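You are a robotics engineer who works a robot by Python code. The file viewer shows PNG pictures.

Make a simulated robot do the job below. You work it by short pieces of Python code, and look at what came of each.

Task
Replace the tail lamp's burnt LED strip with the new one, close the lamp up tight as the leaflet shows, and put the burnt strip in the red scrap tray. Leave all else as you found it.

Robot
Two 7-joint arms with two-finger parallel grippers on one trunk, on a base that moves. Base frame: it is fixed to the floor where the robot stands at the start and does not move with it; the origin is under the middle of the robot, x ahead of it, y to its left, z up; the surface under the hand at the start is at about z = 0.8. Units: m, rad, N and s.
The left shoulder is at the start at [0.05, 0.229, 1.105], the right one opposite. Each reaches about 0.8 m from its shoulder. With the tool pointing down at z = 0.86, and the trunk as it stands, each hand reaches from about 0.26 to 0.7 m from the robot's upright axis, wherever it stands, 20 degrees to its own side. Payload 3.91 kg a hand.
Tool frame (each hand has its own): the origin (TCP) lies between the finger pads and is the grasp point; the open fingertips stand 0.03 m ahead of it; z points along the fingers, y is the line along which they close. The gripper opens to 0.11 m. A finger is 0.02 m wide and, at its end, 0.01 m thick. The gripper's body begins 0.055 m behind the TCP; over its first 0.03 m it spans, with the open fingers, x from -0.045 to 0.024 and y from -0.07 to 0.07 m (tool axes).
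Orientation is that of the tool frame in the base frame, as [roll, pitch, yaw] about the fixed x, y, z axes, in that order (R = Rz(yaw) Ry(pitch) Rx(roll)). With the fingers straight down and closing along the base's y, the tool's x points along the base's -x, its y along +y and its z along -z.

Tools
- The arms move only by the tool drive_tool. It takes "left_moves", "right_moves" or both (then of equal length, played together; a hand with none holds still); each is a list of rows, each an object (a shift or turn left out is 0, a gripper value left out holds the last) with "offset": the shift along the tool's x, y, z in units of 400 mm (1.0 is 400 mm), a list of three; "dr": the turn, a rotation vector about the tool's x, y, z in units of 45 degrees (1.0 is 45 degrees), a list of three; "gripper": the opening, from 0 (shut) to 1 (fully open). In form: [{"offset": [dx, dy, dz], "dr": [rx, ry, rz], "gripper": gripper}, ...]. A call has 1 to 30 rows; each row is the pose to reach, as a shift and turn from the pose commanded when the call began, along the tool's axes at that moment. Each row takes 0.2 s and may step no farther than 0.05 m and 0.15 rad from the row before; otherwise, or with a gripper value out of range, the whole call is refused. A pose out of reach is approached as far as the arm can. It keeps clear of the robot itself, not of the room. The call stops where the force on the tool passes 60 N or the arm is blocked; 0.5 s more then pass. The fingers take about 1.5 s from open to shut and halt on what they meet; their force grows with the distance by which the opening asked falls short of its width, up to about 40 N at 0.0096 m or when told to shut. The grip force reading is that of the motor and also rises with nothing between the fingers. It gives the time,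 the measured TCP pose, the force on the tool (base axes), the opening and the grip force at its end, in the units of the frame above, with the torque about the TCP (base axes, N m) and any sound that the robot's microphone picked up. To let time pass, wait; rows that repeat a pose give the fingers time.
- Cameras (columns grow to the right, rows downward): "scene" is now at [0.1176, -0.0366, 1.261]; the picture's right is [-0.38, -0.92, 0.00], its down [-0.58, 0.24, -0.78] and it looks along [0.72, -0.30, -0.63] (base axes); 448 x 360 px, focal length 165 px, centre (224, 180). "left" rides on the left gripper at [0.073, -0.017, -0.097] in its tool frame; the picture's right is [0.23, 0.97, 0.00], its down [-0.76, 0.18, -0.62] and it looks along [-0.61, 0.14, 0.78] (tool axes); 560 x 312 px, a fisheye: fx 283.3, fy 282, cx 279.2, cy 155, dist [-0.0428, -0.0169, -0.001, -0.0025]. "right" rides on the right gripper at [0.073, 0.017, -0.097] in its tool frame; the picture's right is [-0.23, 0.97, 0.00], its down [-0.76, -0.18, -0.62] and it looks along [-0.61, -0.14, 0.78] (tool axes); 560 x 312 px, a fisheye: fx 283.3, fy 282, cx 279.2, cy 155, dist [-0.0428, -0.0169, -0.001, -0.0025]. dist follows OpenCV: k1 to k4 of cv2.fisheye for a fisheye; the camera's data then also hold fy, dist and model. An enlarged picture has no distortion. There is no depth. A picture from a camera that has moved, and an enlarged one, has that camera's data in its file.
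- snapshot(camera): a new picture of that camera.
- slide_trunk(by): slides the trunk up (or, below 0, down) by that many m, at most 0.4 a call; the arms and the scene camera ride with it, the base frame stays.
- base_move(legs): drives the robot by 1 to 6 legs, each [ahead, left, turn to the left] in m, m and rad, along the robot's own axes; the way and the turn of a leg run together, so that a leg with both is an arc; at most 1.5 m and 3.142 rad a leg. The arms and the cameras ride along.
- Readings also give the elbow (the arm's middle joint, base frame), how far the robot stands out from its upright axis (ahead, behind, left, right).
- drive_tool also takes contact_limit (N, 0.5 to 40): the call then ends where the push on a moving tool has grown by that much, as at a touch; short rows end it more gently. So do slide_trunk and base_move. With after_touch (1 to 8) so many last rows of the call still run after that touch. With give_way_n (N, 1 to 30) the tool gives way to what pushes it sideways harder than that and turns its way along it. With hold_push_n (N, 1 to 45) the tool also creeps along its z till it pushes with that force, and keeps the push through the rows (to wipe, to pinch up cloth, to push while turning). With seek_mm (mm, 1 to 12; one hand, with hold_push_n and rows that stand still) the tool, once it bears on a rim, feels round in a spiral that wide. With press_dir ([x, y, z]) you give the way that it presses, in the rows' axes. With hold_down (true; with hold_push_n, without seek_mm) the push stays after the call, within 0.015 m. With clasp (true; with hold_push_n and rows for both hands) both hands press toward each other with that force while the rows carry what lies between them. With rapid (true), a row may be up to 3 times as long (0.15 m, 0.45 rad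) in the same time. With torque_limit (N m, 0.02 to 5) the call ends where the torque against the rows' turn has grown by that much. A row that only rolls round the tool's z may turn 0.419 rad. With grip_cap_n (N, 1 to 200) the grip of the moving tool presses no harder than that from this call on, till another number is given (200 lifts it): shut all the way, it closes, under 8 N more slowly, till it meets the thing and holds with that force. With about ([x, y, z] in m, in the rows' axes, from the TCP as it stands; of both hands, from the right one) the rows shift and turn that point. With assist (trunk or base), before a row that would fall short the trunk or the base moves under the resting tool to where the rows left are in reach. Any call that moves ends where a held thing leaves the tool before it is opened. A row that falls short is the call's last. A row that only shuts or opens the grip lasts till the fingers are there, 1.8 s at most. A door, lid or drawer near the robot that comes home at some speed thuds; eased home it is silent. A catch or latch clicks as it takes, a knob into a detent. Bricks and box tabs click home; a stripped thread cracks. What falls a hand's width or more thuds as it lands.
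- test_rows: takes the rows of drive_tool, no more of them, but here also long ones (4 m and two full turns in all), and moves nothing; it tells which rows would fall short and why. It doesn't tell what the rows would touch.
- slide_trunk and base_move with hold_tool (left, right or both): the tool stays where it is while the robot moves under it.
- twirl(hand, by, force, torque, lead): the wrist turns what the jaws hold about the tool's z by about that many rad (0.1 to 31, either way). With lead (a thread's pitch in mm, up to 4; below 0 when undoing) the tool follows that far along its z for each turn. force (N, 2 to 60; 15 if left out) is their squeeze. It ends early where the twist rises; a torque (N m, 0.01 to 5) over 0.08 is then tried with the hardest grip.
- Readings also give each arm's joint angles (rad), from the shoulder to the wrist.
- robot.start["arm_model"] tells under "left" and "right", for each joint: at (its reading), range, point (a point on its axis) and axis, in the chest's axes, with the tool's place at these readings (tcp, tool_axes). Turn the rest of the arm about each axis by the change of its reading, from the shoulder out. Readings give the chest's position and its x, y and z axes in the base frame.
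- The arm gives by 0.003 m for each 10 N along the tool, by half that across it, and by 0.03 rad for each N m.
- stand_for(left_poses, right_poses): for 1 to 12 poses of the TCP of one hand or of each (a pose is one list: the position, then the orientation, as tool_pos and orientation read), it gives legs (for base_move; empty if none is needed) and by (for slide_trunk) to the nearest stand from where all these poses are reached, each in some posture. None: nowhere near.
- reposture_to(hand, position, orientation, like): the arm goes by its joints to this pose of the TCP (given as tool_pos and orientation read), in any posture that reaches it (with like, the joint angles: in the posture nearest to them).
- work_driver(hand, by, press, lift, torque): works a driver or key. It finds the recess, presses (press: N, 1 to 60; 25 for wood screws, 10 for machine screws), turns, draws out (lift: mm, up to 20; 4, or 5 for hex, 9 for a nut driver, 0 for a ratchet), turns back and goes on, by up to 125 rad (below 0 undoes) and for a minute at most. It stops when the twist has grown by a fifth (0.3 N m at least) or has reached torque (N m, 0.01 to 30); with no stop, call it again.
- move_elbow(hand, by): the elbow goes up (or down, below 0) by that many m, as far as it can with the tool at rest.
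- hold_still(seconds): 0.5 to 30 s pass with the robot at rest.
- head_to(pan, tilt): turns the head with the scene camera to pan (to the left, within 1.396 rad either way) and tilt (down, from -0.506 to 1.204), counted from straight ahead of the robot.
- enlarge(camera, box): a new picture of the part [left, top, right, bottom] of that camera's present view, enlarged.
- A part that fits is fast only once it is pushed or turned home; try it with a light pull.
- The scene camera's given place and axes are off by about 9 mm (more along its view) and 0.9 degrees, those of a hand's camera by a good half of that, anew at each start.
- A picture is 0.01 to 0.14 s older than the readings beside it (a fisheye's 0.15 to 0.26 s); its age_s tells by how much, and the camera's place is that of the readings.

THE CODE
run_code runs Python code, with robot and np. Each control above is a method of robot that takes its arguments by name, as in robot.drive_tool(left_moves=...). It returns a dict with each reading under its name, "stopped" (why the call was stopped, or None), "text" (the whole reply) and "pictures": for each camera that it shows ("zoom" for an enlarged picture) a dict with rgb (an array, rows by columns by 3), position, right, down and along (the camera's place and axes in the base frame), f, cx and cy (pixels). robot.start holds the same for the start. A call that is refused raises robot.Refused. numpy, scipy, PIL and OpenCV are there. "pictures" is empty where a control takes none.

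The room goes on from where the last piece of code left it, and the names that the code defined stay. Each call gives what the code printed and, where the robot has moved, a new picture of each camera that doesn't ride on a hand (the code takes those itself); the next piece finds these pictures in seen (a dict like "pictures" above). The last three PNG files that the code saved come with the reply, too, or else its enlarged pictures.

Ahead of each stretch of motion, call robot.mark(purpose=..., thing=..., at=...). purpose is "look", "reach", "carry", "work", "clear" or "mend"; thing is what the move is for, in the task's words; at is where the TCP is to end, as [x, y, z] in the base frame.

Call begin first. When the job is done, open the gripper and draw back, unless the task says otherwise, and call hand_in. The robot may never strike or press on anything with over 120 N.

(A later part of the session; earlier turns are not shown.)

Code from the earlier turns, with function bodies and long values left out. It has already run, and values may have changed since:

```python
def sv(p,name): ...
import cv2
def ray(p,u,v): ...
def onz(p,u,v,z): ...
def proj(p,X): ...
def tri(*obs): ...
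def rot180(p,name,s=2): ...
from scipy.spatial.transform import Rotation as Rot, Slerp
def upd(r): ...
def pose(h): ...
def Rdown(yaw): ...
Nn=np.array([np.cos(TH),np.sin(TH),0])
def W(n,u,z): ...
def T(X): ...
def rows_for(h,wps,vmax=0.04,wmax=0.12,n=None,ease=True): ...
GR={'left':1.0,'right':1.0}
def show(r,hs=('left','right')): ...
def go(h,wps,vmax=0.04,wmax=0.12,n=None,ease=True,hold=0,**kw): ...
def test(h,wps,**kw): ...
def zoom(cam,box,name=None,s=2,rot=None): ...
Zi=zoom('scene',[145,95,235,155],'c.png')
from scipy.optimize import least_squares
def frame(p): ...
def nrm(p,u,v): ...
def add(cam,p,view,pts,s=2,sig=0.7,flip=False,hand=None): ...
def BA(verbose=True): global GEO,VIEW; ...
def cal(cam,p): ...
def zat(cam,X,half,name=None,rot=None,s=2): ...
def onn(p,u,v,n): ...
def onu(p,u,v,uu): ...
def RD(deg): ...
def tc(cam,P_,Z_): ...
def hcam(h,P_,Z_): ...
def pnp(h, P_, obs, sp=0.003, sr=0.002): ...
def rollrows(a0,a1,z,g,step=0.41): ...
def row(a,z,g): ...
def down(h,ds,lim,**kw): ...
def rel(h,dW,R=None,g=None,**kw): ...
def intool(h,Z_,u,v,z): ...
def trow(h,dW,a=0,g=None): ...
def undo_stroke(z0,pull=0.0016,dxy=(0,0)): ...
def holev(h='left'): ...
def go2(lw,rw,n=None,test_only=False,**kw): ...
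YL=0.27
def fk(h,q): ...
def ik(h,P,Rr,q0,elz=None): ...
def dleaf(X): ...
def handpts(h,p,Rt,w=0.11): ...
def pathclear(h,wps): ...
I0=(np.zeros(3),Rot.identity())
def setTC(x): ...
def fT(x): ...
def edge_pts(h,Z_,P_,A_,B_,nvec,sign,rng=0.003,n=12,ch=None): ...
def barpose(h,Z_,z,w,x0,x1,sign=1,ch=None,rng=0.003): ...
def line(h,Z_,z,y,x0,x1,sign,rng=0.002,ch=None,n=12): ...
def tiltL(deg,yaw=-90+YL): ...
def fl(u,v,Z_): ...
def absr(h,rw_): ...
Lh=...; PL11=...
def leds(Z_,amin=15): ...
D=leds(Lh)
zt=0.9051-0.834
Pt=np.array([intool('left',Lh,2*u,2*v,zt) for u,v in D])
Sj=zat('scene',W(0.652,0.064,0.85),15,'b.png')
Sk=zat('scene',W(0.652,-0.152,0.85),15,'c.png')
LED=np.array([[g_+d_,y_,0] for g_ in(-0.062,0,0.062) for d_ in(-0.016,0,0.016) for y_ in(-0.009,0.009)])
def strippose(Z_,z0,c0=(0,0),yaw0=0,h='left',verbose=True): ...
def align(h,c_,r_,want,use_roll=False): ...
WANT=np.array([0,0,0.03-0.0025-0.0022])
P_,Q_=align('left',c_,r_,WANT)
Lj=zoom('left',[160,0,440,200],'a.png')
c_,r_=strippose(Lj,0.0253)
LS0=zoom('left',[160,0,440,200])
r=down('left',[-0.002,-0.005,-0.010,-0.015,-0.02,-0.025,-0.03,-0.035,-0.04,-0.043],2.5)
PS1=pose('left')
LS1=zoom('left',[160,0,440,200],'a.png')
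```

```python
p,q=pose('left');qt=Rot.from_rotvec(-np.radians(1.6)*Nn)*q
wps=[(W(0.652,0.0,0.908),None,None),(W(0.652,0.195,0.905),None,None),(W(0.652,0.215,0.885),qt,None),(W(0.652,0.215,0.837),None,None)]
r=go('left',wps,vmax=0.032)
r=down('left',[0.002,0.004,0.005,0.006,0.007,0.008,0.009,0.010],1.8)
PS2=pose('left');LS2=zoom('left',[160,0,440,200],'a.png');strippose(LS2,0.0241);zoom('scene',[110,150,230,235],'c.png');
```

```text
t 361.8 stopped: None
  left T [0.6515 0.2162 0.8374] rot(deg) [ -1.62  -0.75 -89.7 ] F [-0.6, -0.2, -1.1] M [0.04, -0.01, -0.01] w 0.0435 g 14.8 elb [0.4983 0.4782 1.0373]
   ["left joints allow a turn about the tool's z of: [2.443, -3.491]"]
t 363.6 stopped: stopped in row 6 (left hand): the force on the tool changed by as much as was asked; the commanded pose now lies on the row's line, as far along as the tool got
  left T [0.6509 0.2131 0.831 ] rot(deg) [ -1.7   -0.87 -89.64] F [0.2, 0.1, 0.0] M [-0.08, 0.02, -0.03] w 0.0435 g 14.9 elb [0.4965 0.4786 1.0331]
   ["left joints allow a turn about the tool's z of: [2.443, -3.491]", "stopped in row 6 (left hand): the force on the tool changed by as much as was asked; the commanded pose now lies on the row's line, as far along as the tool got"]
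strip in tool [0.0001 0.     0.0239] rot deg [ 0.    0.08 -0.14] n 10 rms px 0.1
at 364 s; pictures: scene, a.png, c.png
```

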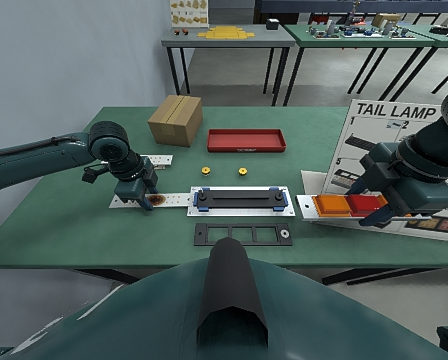

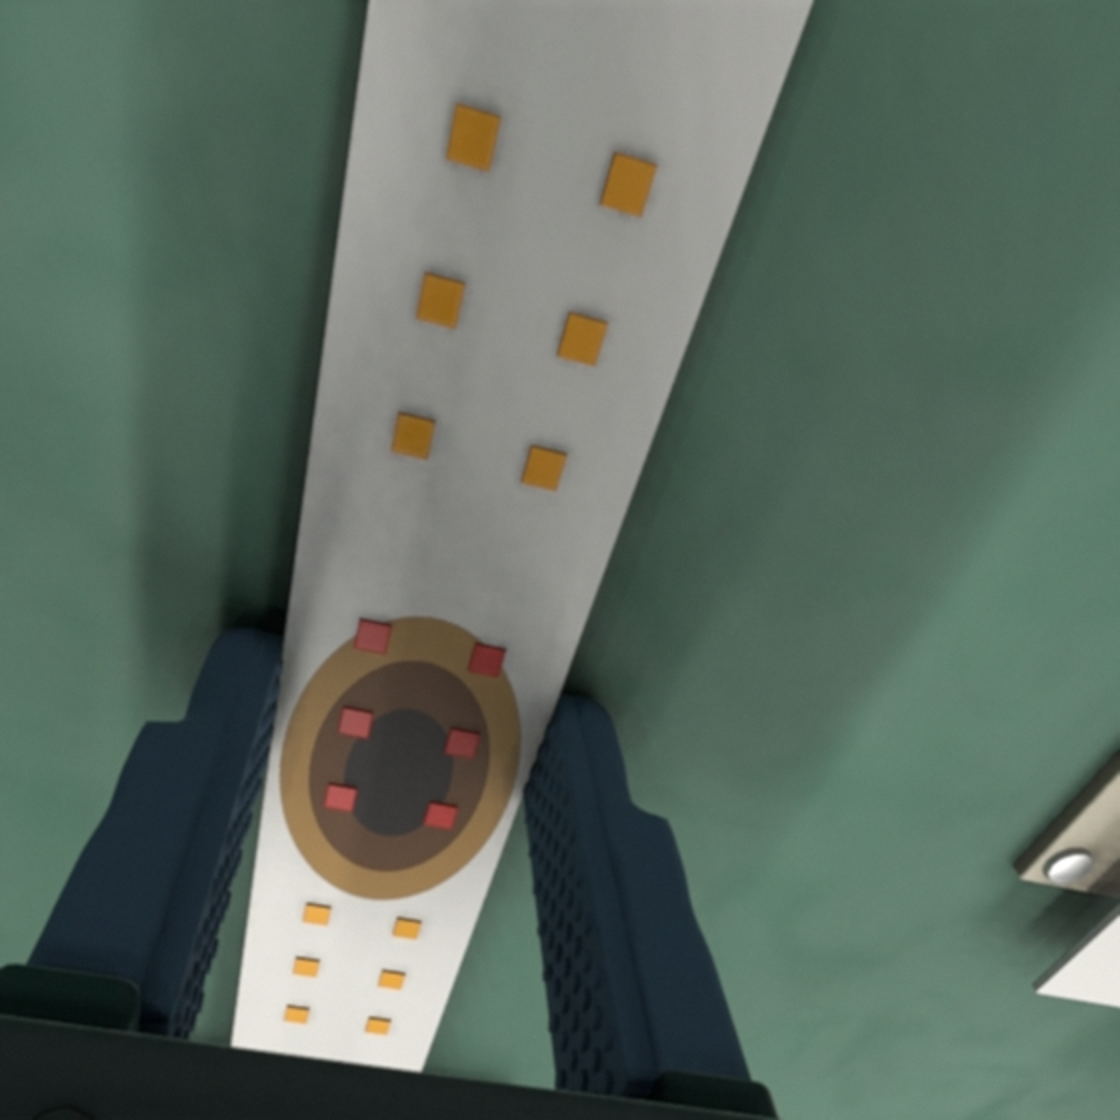

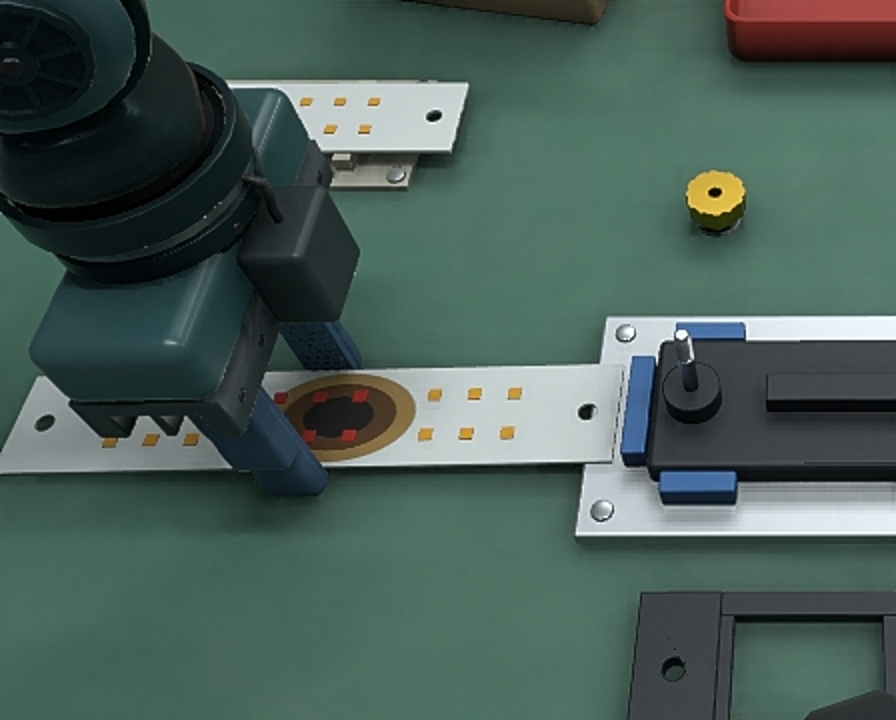

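```python
zi=cal('scene',Zi);bl=onz(zi,115/2,548/2,0.7997);br=onz(zi,445/2,588/2,0.7997);print(T(bl),T(br),T(onn(zi,27/2,330/2,bl@Nn)),T(onn(zi,405/2,376/2,br@Nn)))
G54=0.056/0.11
robot.mark(purpose='reach',thing='new LED strip',at=list(W(0.8116,0.3077,0.837)))
r=upd(robot.drive_tool(left_moves=[row(0,0,G54)]));GR['left']=G54
wps=[(W(0.652,0.215,0.858),None,None),(W(0.72,0.255,0.885),RD(-90+YL),None),(W(0.8116,0.3077,0.875),None,None)]
t_=test('left',wps+[(W(0.8116,0.3077,0.837),None,None)])['text']
if t_.startswith('every row'):
    r=go('left',wps,vmax=0.035)
    PL13=pose('left');Lk=zoom('left',[160,0,440,200],'a.png');c_,r_=strippose(Lk,0.062);zoom('scene',[80,120,230,235],'c.png')
```

```text
[0.9146 0.2706 0.7997] [0.8915 0.1363 0.7997] [0.9146 0.2701 0.897 ] [0.8915 0.1346 0.8946]
every row is in reach
t 366.2 stopped: None
  left T [0.813  0.308  0.8744] rot(deg) [  0.04   0.06 -89.64] F [-1.0, 0.0, 0.4] M [0.03, -0.05, 0.0] w 0.0552 g 0.0 elb [0.5449 0.4448 1.0609]
   ["left joints allow a turn about the tool's z of: [1.92, -4.014]"]
strip in tool [-0.0007 -0.0023  0.0611] rot deg [-0.    0.02 -0.04] n 18 rms px 0.11
at 366 s; pictures: scene, a.png, c.png
```

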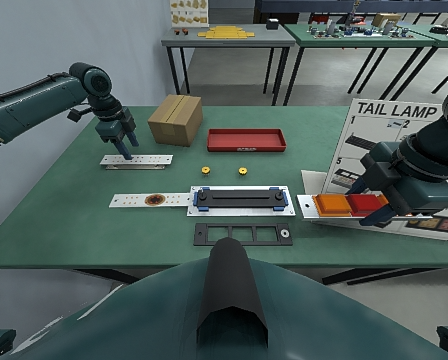

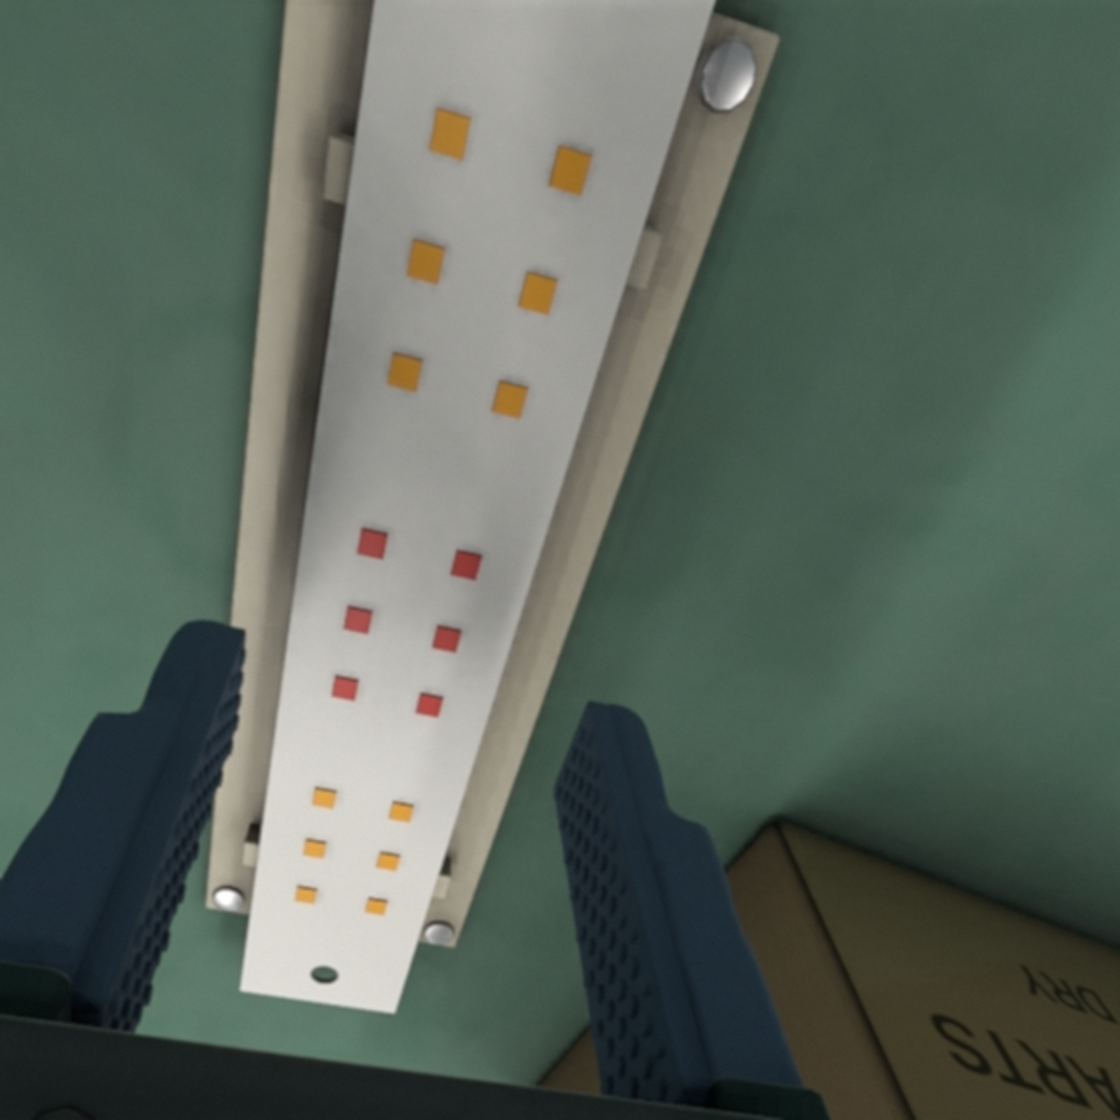

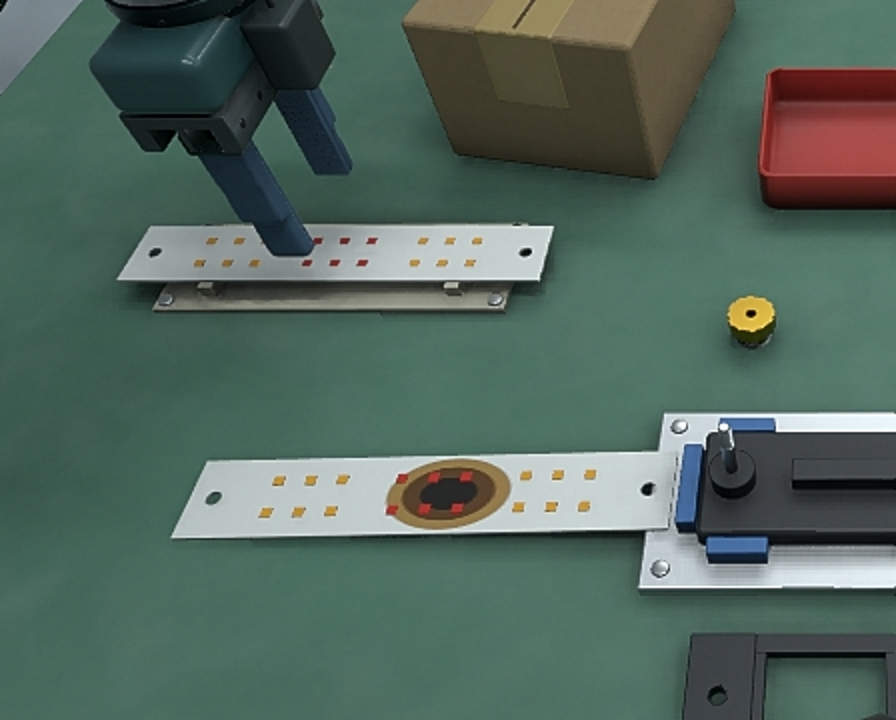

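```python
P_,Q_=align('left',c_,r_,np.array([0,0,0.0243]));print(T(P_))
r=go('left',[(P_,None,None)],vmax=0.014,contact_limit=4)
Lk2=zoom('left',[160,0,440,200],'a.png');c_,r_=strippose(Lk2,0.0243)
if abs(c_[1])<0.0015 and 0.021<c_[2]<0.026 and not r['stopped']:
    r=upd(robot.drive_tool(left_moves=[{'gripper':0.0}],grip_cap_n=16));GR['left']=0;show(r,('left',))
    Lk3=zoom('left',[160,0,440,200],'b.png');c_,r_=strippose(Lk3,0.0243)
```

```text
[0.8107 0.3073 0.8376]
t 368.0 stopped: None
  left T [0.8106 0.3088 0.8376] rot(deg) [  0.18   0.06 -89.64] F [-0.5, 0.3, -0.2] M [0.04, 0.02, 0.04] w 0.0552 g 0.0 elb [0.542  0.4423 1.0411]
   ["left joints allow a turn about the tool's z of: [1.92, -4.014]"]
strip in tool [-0.0015 -0.0014  0.0247] rot deg [-0.14 -0.08 -0.05] n 15 rms px 0.47
t 369.2 stopped: None
  left T [0.8106 0.3087 0.8375] rot(deg) [  0.18   0.06 -89.64] F [-0.2, -0.1, -0.1] M [-0.03, 0.0, 0.02] w 0.0435 g 14.9 elb [0.542  0.4423 1.0411]
   ["left joints allow a turn about the tool's z of: [1.92, -4.014]"]
strip in tool [-0.0015  0.0001  0.0229] rot deg [-0.49 -0.66  0.06] n 15 rms px 0.89
at 369 s; pictures: scene, a.png, b.png
```

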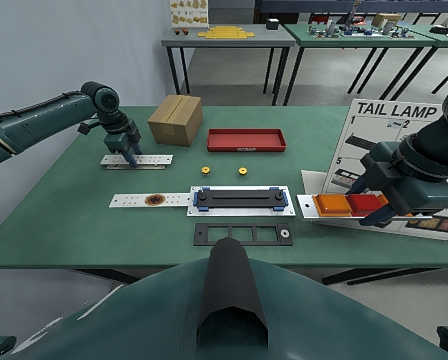

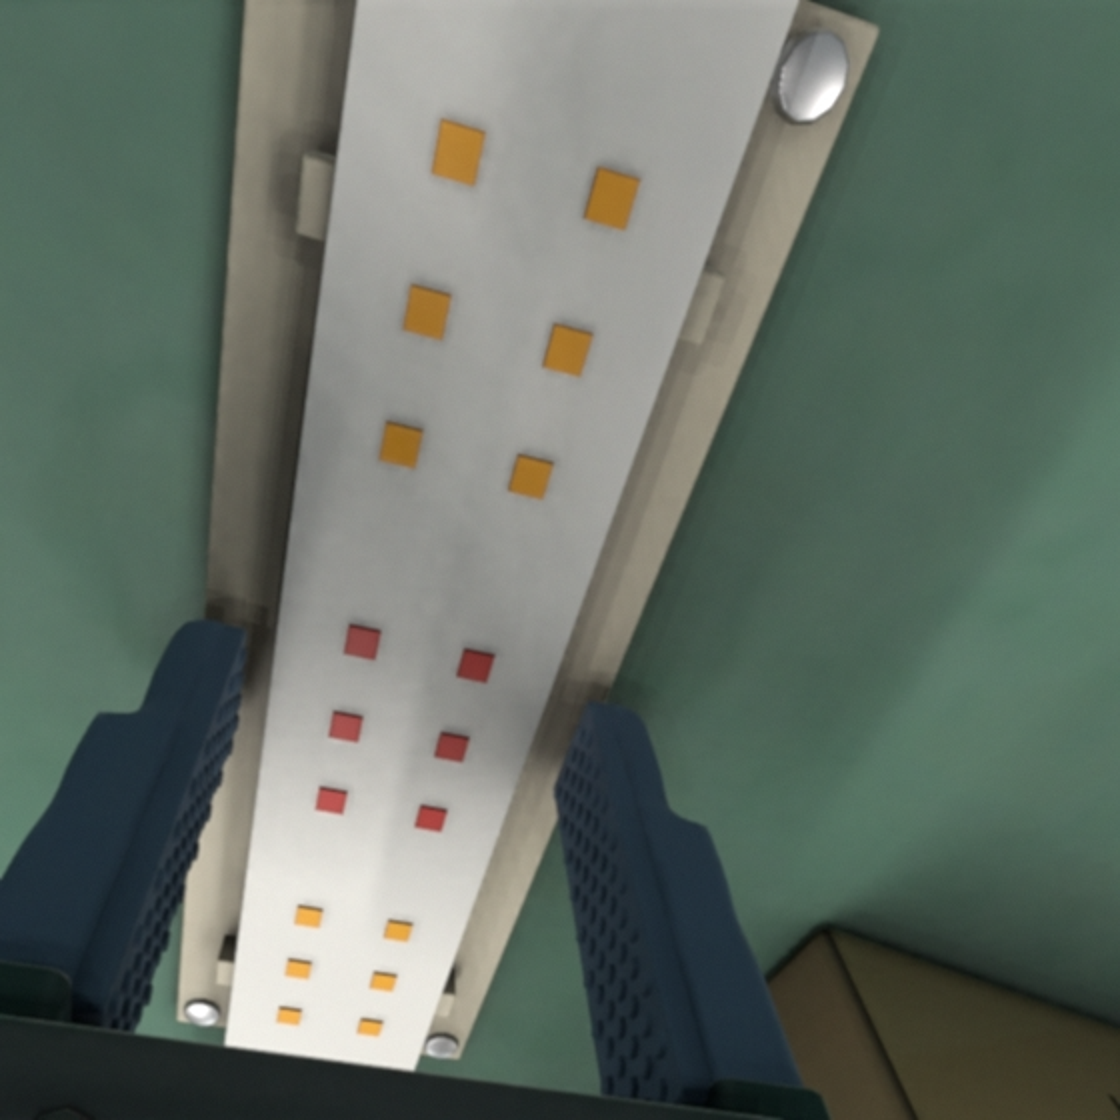

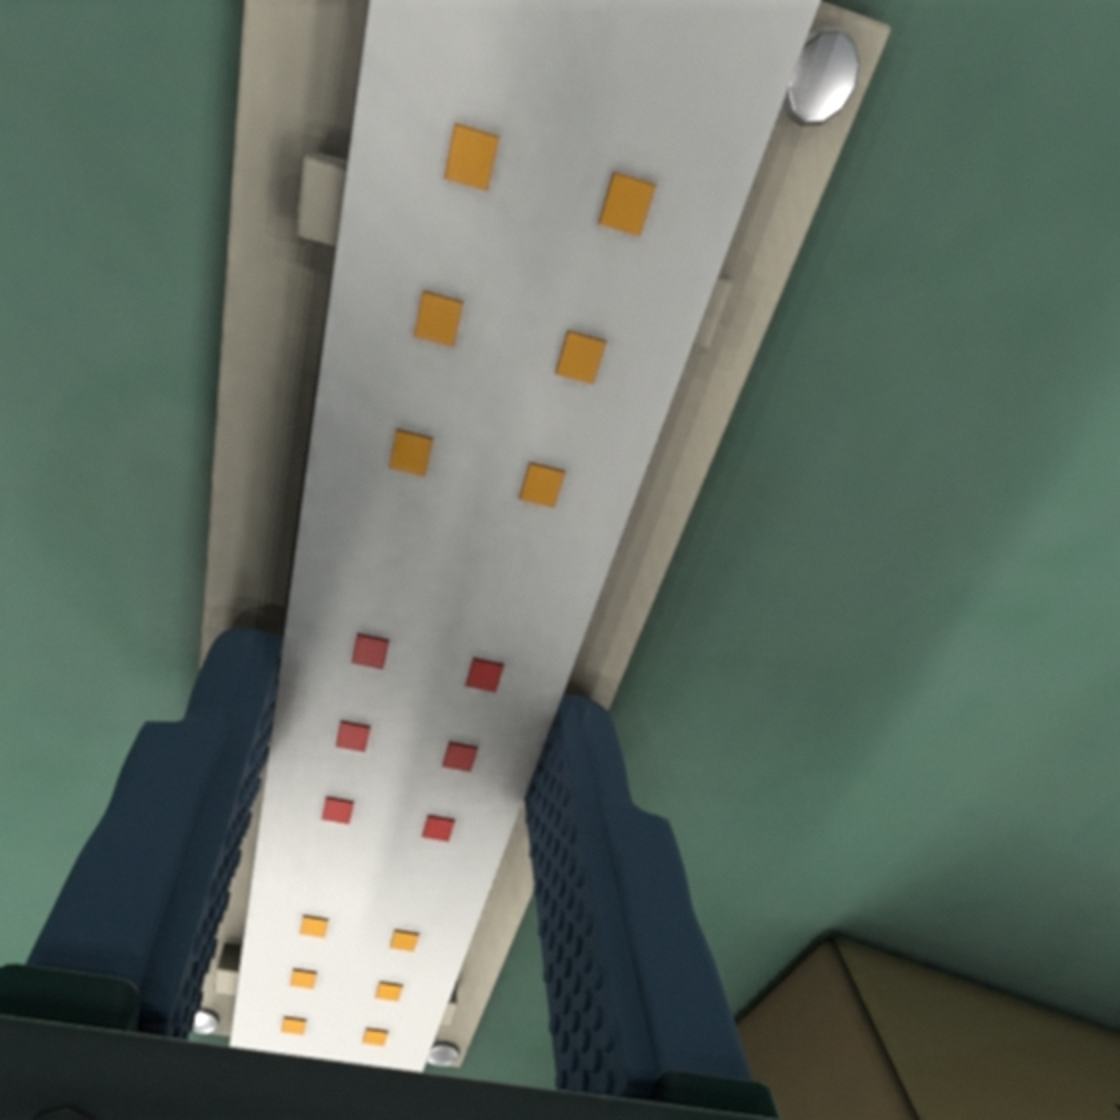

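```python
def leds(Z_,amin=15):
    im=np.asarray(Z_['rgb']).astype(float);R,G,B=im[...,0],im[...,1],im[...,2]
    m=((R-B)/(R+1)>0.42)&(R>75)&(R>G)
    n,lab,st,ce=cv2.connectedComponentsWithStats(m.astype(np.uint8))
    return np.array([ce[i]+0.5 for i in range(1,n) if amin<st[i,4]<1500 and st[i,0]>0 and st[i,1]>0 and st[i,0]+st[i,2]<im.shape[1] and st[i,1]+st[i,3]<im.shape[0] and st[i,4]>0.6*st[i,2]*st[i,3]])
strippose(Lk3,0.0243);strippose(LS1,0.0243)
robot.mark(purpose='carry',thing='new LED strip',at=list(W(0.6515,-0.0435,0.859)))
p,q=pose('left')
wps=[(p+W(0,0,0.03),None,None),(W(0.77,0.26,0.905),None,None),(W(0.67,0.05,0.912),PS1[1],None),(W(0.6515,-0.0435,0.908),None,None),(W(0.6515,-0.0435,0.8965),None,None)]
r=go('left',wps,vmax=0.035)
PN1=pose('left');LN1=zoom('left',[160,0,440,200],'a.png');cN,rN=strippose(LN1,0.0241);Sl=zat('scene',W(0.652,0.064,0.86),15,'b.png');Sm=zat('scene',W(0.652,-0.152,0.86),15,'c.png')
```

```text
strip in tool [-0.0015  0.      0.0226] rot deg [-0.   -0.17 -0.02] n 18 rms px 0.06
strip in tool [0.0002 0.     0.0241] rot deg [-0.18  0.21 -0.19] n 16 rms px 0.28
t 372.6 stopped: None
  left T [ 0.6523 -0.044   0.8992] rot(deg) [ -0.19   0.08 -89.53] F [0.2, 0.3, -0.2] M [0.0, 0.02, 0.02] w 0.0435 g 14.7 elb [0.6279 0.2527 1.0412]
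   ["left joints allow a turn about the tool's z of: [2.967, -2.967]"]
strip in tool [-0.0016  0.      0.0226] rot deg [-0.05 -0.19 -0.01] n 18 rms px 0.09
at 373 s; pictures: scene, a.png, b.png, c.png
```

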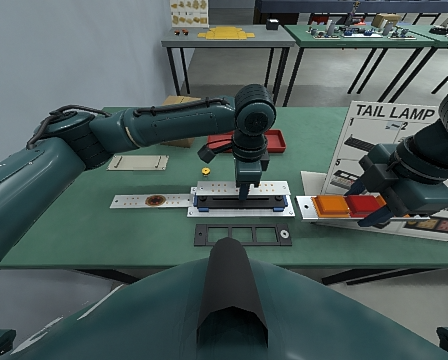

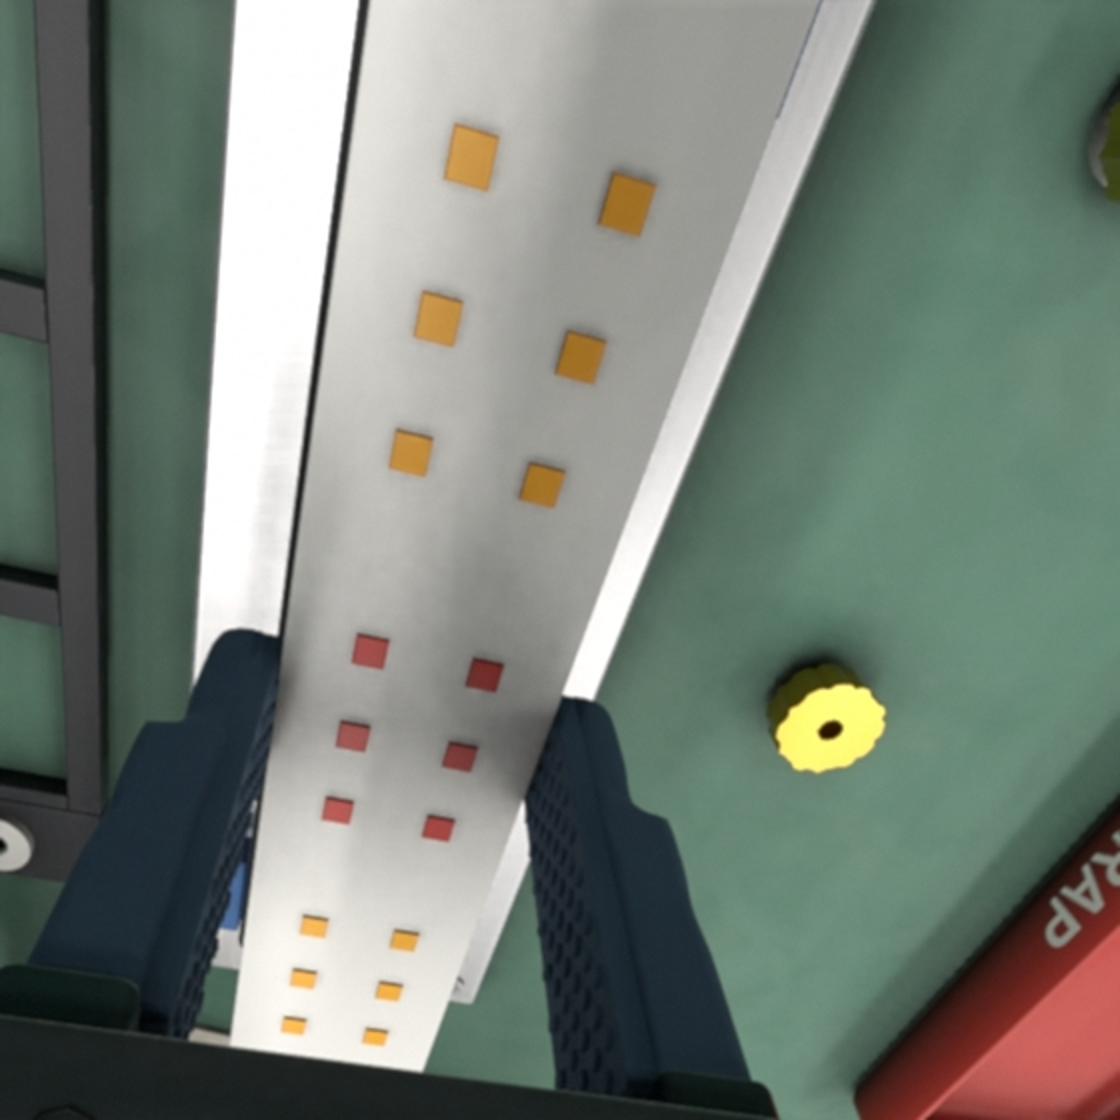

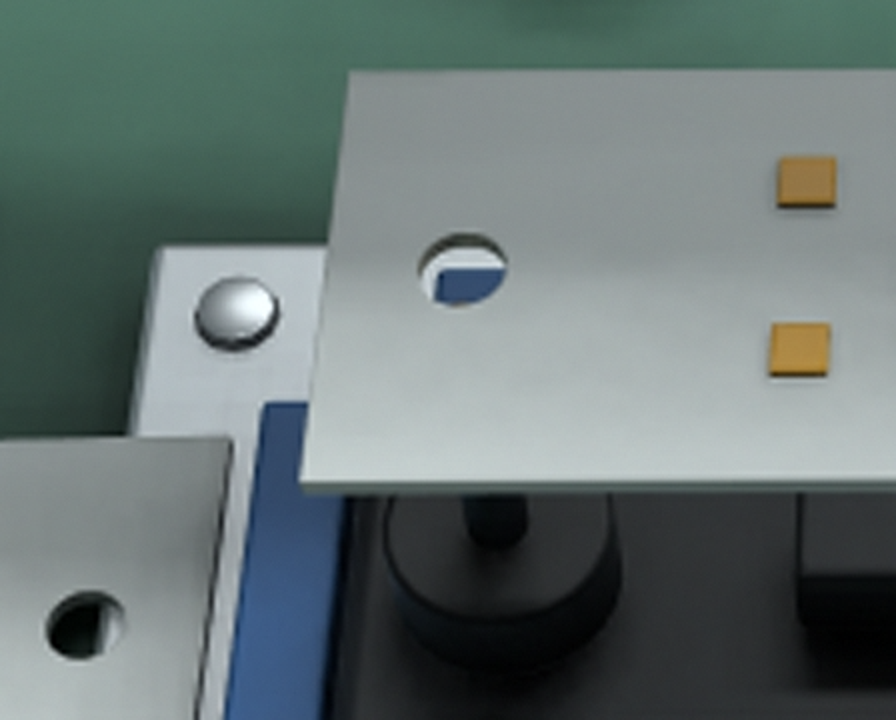

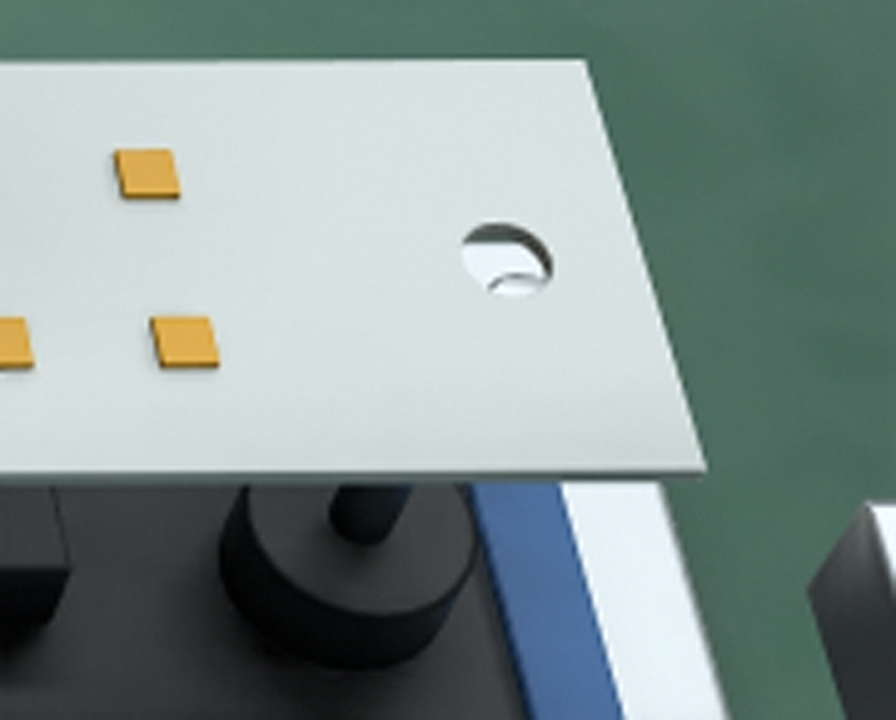

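```python
sj,sk,sl,sm=[cal('scene',x) for x in(Sj,Sk,Sl,Sm)]
TIPL=onz(sj,428/2,275/2,0.8654);TIPR=onz(sk,498/2,243/2,0.8654);RBL=onz(sj,204/2,268/2,0.8078);RBR=onz(sk,562/2,235/2,0.8078)
print('tips',T(TIPL),T(TIPR),np.linalg.norm(TIPL-TIPR),'riv',T(RBL),T(RBR))
cor=RBL-onz(sl,237/2,312/2,0.8078);print('cor',T(cor))
for z_ in(0.872,0.874,0.876):
    hl=onz(sl,463/2,269/2,z_)+cor*0.85;hr=onz(sm,507/2,260/2,z_)+cor*0.85;print(z_,T(hl-TIPL),T(hr-TIPR),np.linalg.norm(hl-hr))
# hand camera: same fixed features in the picture with the old strip on the studs and now
f0={'nut':(819,716),'pBR':(470,992),'bz1':(47,283),'bz2':(60,614)}
XZ={'nut':0.815,'pBR':0.8067,'bz1':0.8075,'bz2':0.8075}
h0=hcam('left',PL11,Lh);FX={k_:onz(h0,u/2,v/2,XZ[k_]) for k_,(u,v) in f0.items()}
c0,r0=strippose(Lh,0.071);old=(PL11[0]+PL11[1].apply(c0),PL11[1]*r0)
a=pnp('left',PN1,[(LN1,FX[k_],u,v) for k_,(u,v) in {'nut':(830,729),'pBR':(473,1003),'bz1':(45,291),'bz2':(59,625)}.items()],sp=0.002,sr=0.002)
new=(a[0]+a[1].apply(cN),a[1]*rN);print('new-old',T(new[0]-old[0]),np.degrees(T((new[1]*old[1].inv()).as_rotvec())))
```

```text
tips [0.6516 0.0632 0.8654] [ 0.6528 -0.153   0.8654] 0.2162029405444912 riv [0.6921 0.0961 0.8078] [ 0.6937 -0.1847  0.8078]
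cor [0.0003 0.     0.    ]
0.872 [ 0.001  -0.0008  0.0066] [ 0.0018 -0.0025  0.0066] 0.21788112927616346
0.874 [-0.0004 -0.0012  0.0086] [ 0.0004 -0.0016  0.0086] 0.21665862434515754
0.876 [-0.0018 -0.0015  0.0106] [-0.001  -0.0007  0.0106] 0.21543611941415158
strip in tool [-0.0002 -0.001   0.0701] rot deg [ 0.01 -0.04 -0.19] n 15 rms px 0.2
pnp d(T) [-0.0007 -0.0002  0.0008] rot [-0.0003 -0.0007 -0.0026] res [-0.4  1.  -0.2 -0.   0.5 -0.6 -0.2 -0.1]
new-old [-0.0004 -0.0008  0.0423] [-0.5043 -0.1042  0.014 ]
at 373 s; pictures: none, as the robot has not moved
```

```python
def wrows(h,lst,g=None):
    p0,r0=pose(h);rows=[]
    for dW,rv in lst:
        rw_={'offset':list(map(float,r0.inv().apply(dW)/0.4)),'dr':list(map(float,r0.inv().apply(rv)/(np.pi/4)))}
        if g is not None: rw_['gripper']=g
        rows.append(rw_)
    return rows
rv=np.radians(0.35)*Nn
lst=[(W(0.0005,0.0014,-d),rv) for d in(0.002,0.005,0.007,0.009,0.011,0.014,0.019,0.024,0.029,0.034,0.038,0.040,0.041,0.042,0.043,0.044,0.045)]
r=upd(robot.drive_tool(left_moves=wrows('left',lst),contact_limit=2.0));show(r,('left',))
PN2=pose('left');LN2=zoom('left',[160,0,440,200],'a.png');strippose(LN2,0.0226);Sl=zat('scene',W(0.652,0.064,0.85),15,'b.png');Sm=zat('scene',W(0.652,-0.152,0.85),15,'c.png')
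```

```text
t 376.2 stopped: stopped in row 15 (left hand): the force on the tool changed by as much as was asked; the commanded pose now lies on the row's line, as far along as the tool got
  left T [ 0.652  -0.0433  0.8565] rot(deg) [  0.16   0.36 -89.7 ] F [-0.7, 0.2, -0.2] M [-0.07, -0.01, 0.03] w 0.0435 g 14.8 elb [0.625  0.2549 1.026 ]
   ["left joints allow a turn about the tool's z of: [2.967, -3.142]", "stopped in row 15 (left hand): the force on the tool changed by as much as was asked; the commanded pose now lies on the row's line, as far along as the tool got"]
strip in tool [-0.0015  0.      0.0226] rot deg [-0.01 -0.24 -0.01] n 18 rms px 0.08
at 376 s; pictures: scene, a.png, b.png, c.png
```

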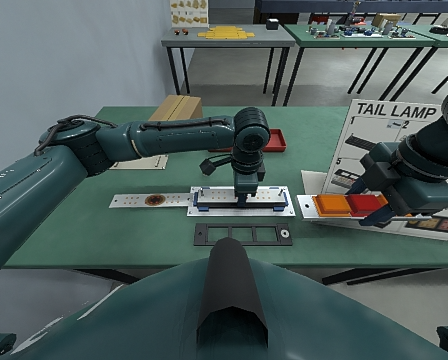

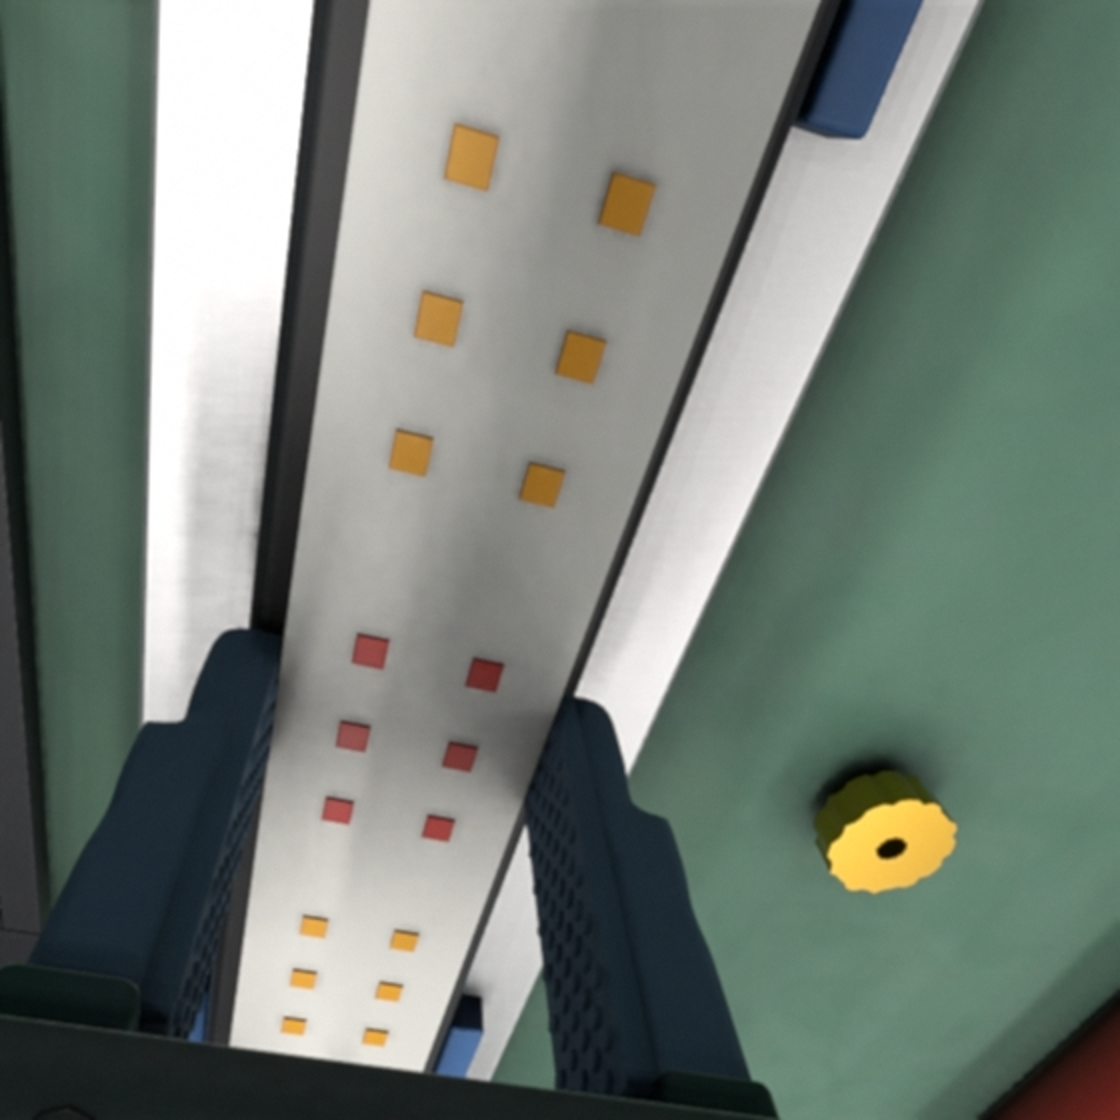

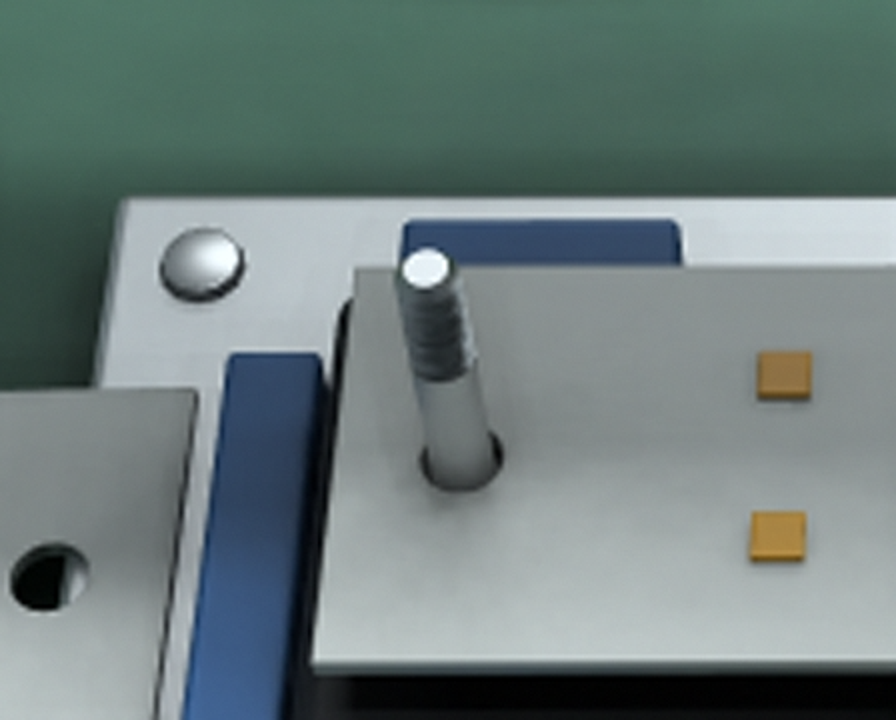

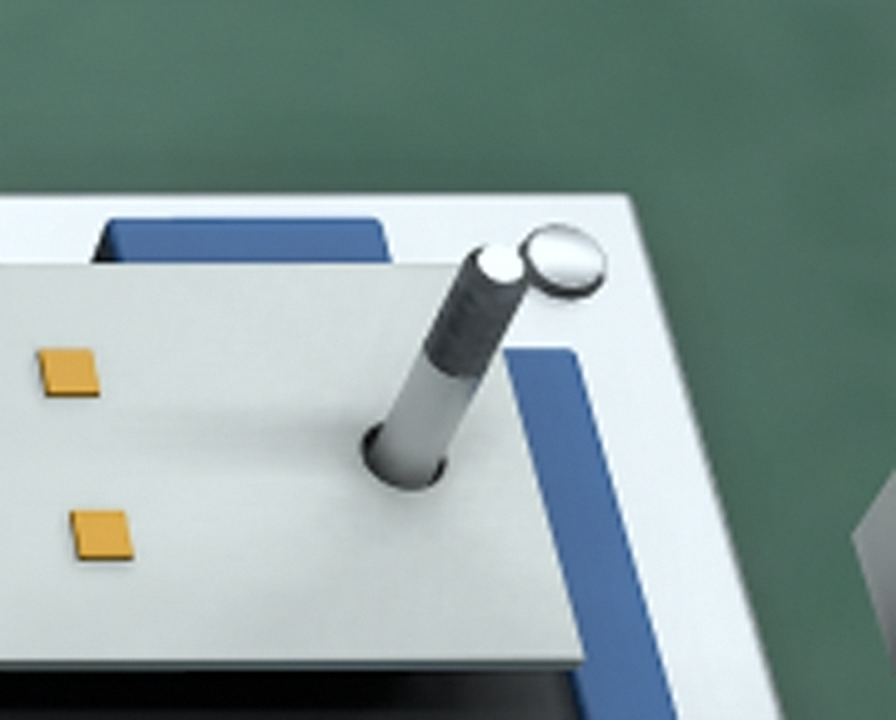

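```python
robot.mark(purpose='clear',thing='new LED strip',at=list(W(0.652,0.17,0.96)))
r=upd(robot.drive_tool(left_moves=[row(0,0,G54)]));GR['left']=G54
p,q=pose('left')
lw=[(p+W(0,0,0.05),None,None),(W(0.652,0.03,0.94),None,None),(W(0.652,0.17,0.96),RD(-90+YL),0.062/0.11)]
rw=[(W(0.563,-0.22,0.95),None,None),(W(0.574,-0.10,0.945),None,None),(W(0.62,-0.052,0.93),None,None),(W(0.6522,-0.0445,0.915),None,None),(W(0.6522,-0.0445,0.900),None,None)]
n=20
A_=rows_for('left',lw,n=12);A_+=[A_[-1]]*8;B_=rows_for('right',rw,n=17);B_=[{'gripper':0.0}]*3+B_
dl=[];dh=[]
for ra,rb in zip(A_[3:],B_[3:]):
    pl,ql=absr('left',ra);pr,qr=absr('right',rb)
    ref=[pr+qr.apply([x,y,z_]) for x in np.linspace(-0.122,0.122,9) for y in(-0.026,0.026) for z_ in(0.029,0.0)]
    R_=ref+handpts('right',pr,qr,0.051);L_=handpts('left',pl,ql,0.06)
    dl.append(min(dleaf(x) for x in R_));dh.append(min(np.linalg.norm(x-y) for x in R_ for y in L_))
print(np.round(dl,3),np.round(dh,3))
t_=robot.test_rows(left_moves=A_,right_moves=B_)['text'];print(t_)
if t_.startswith('every row') and min(dl)>0.02 and min(dh)>0.04:
    robot.mark(purpose='carry',thing='reflector with lenses',at=list(W(0.6522,-0.0445,0.862)))
    r=upd(robot.drive_tool(left_moves=A_,right_moves=B_));GR['left']=A_[-1]['gripper'];show(r)
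    PF3=pose('right');PL14=pose('left');RF3=zoom('right',[120,0,400,200],'a.png');LF3=zoom('left',[200,110,330,230],'b.png');SF4=zoom('scene',[185,150,305,225],'c.png')
```

```text
[0.036 0.038 0.04  0.042 0.042 0.043 0.043 0.044 0.044 0.045 0.045 0.053
 0.066 0.074 0.074 0.073 0.073] [0.109 0.123 0.132 0.138 0.144 0.15  0.157 0.159 0.149 0.134 0.121 0.108
 0.094 0.087 0.085 0.088 0.089]
every row is in reach
t 381.6 stopped: None
  left T [0.6505 0.1691 0.9602] rot(deg) [ -0.13  -0.03 -89.64] F [0.0, 0.2, 0.0] M [0.0, -0.01, -0.01] w 0.0618 g 0.1 elb [0.5485 0.4423 1.0852]
  right T [ 0.6513 -0.0442  0.9005] rot(deg) [-0.15 -0.45 90.39] F [0.4, 0.3, -1.3] M [0.01, 0.02, 0.02] w 0.0508 g 23.6 elb [ 0.6112 -0.3441  1.0572]
   ["left joints allow a turn about the tool's z of: [2.618, -3.316]", "right joints allow a turn about the tool's z of: [3.142, -2.793]"]
at 382 s; pictures: scene, a.png, b.png, c.png
```

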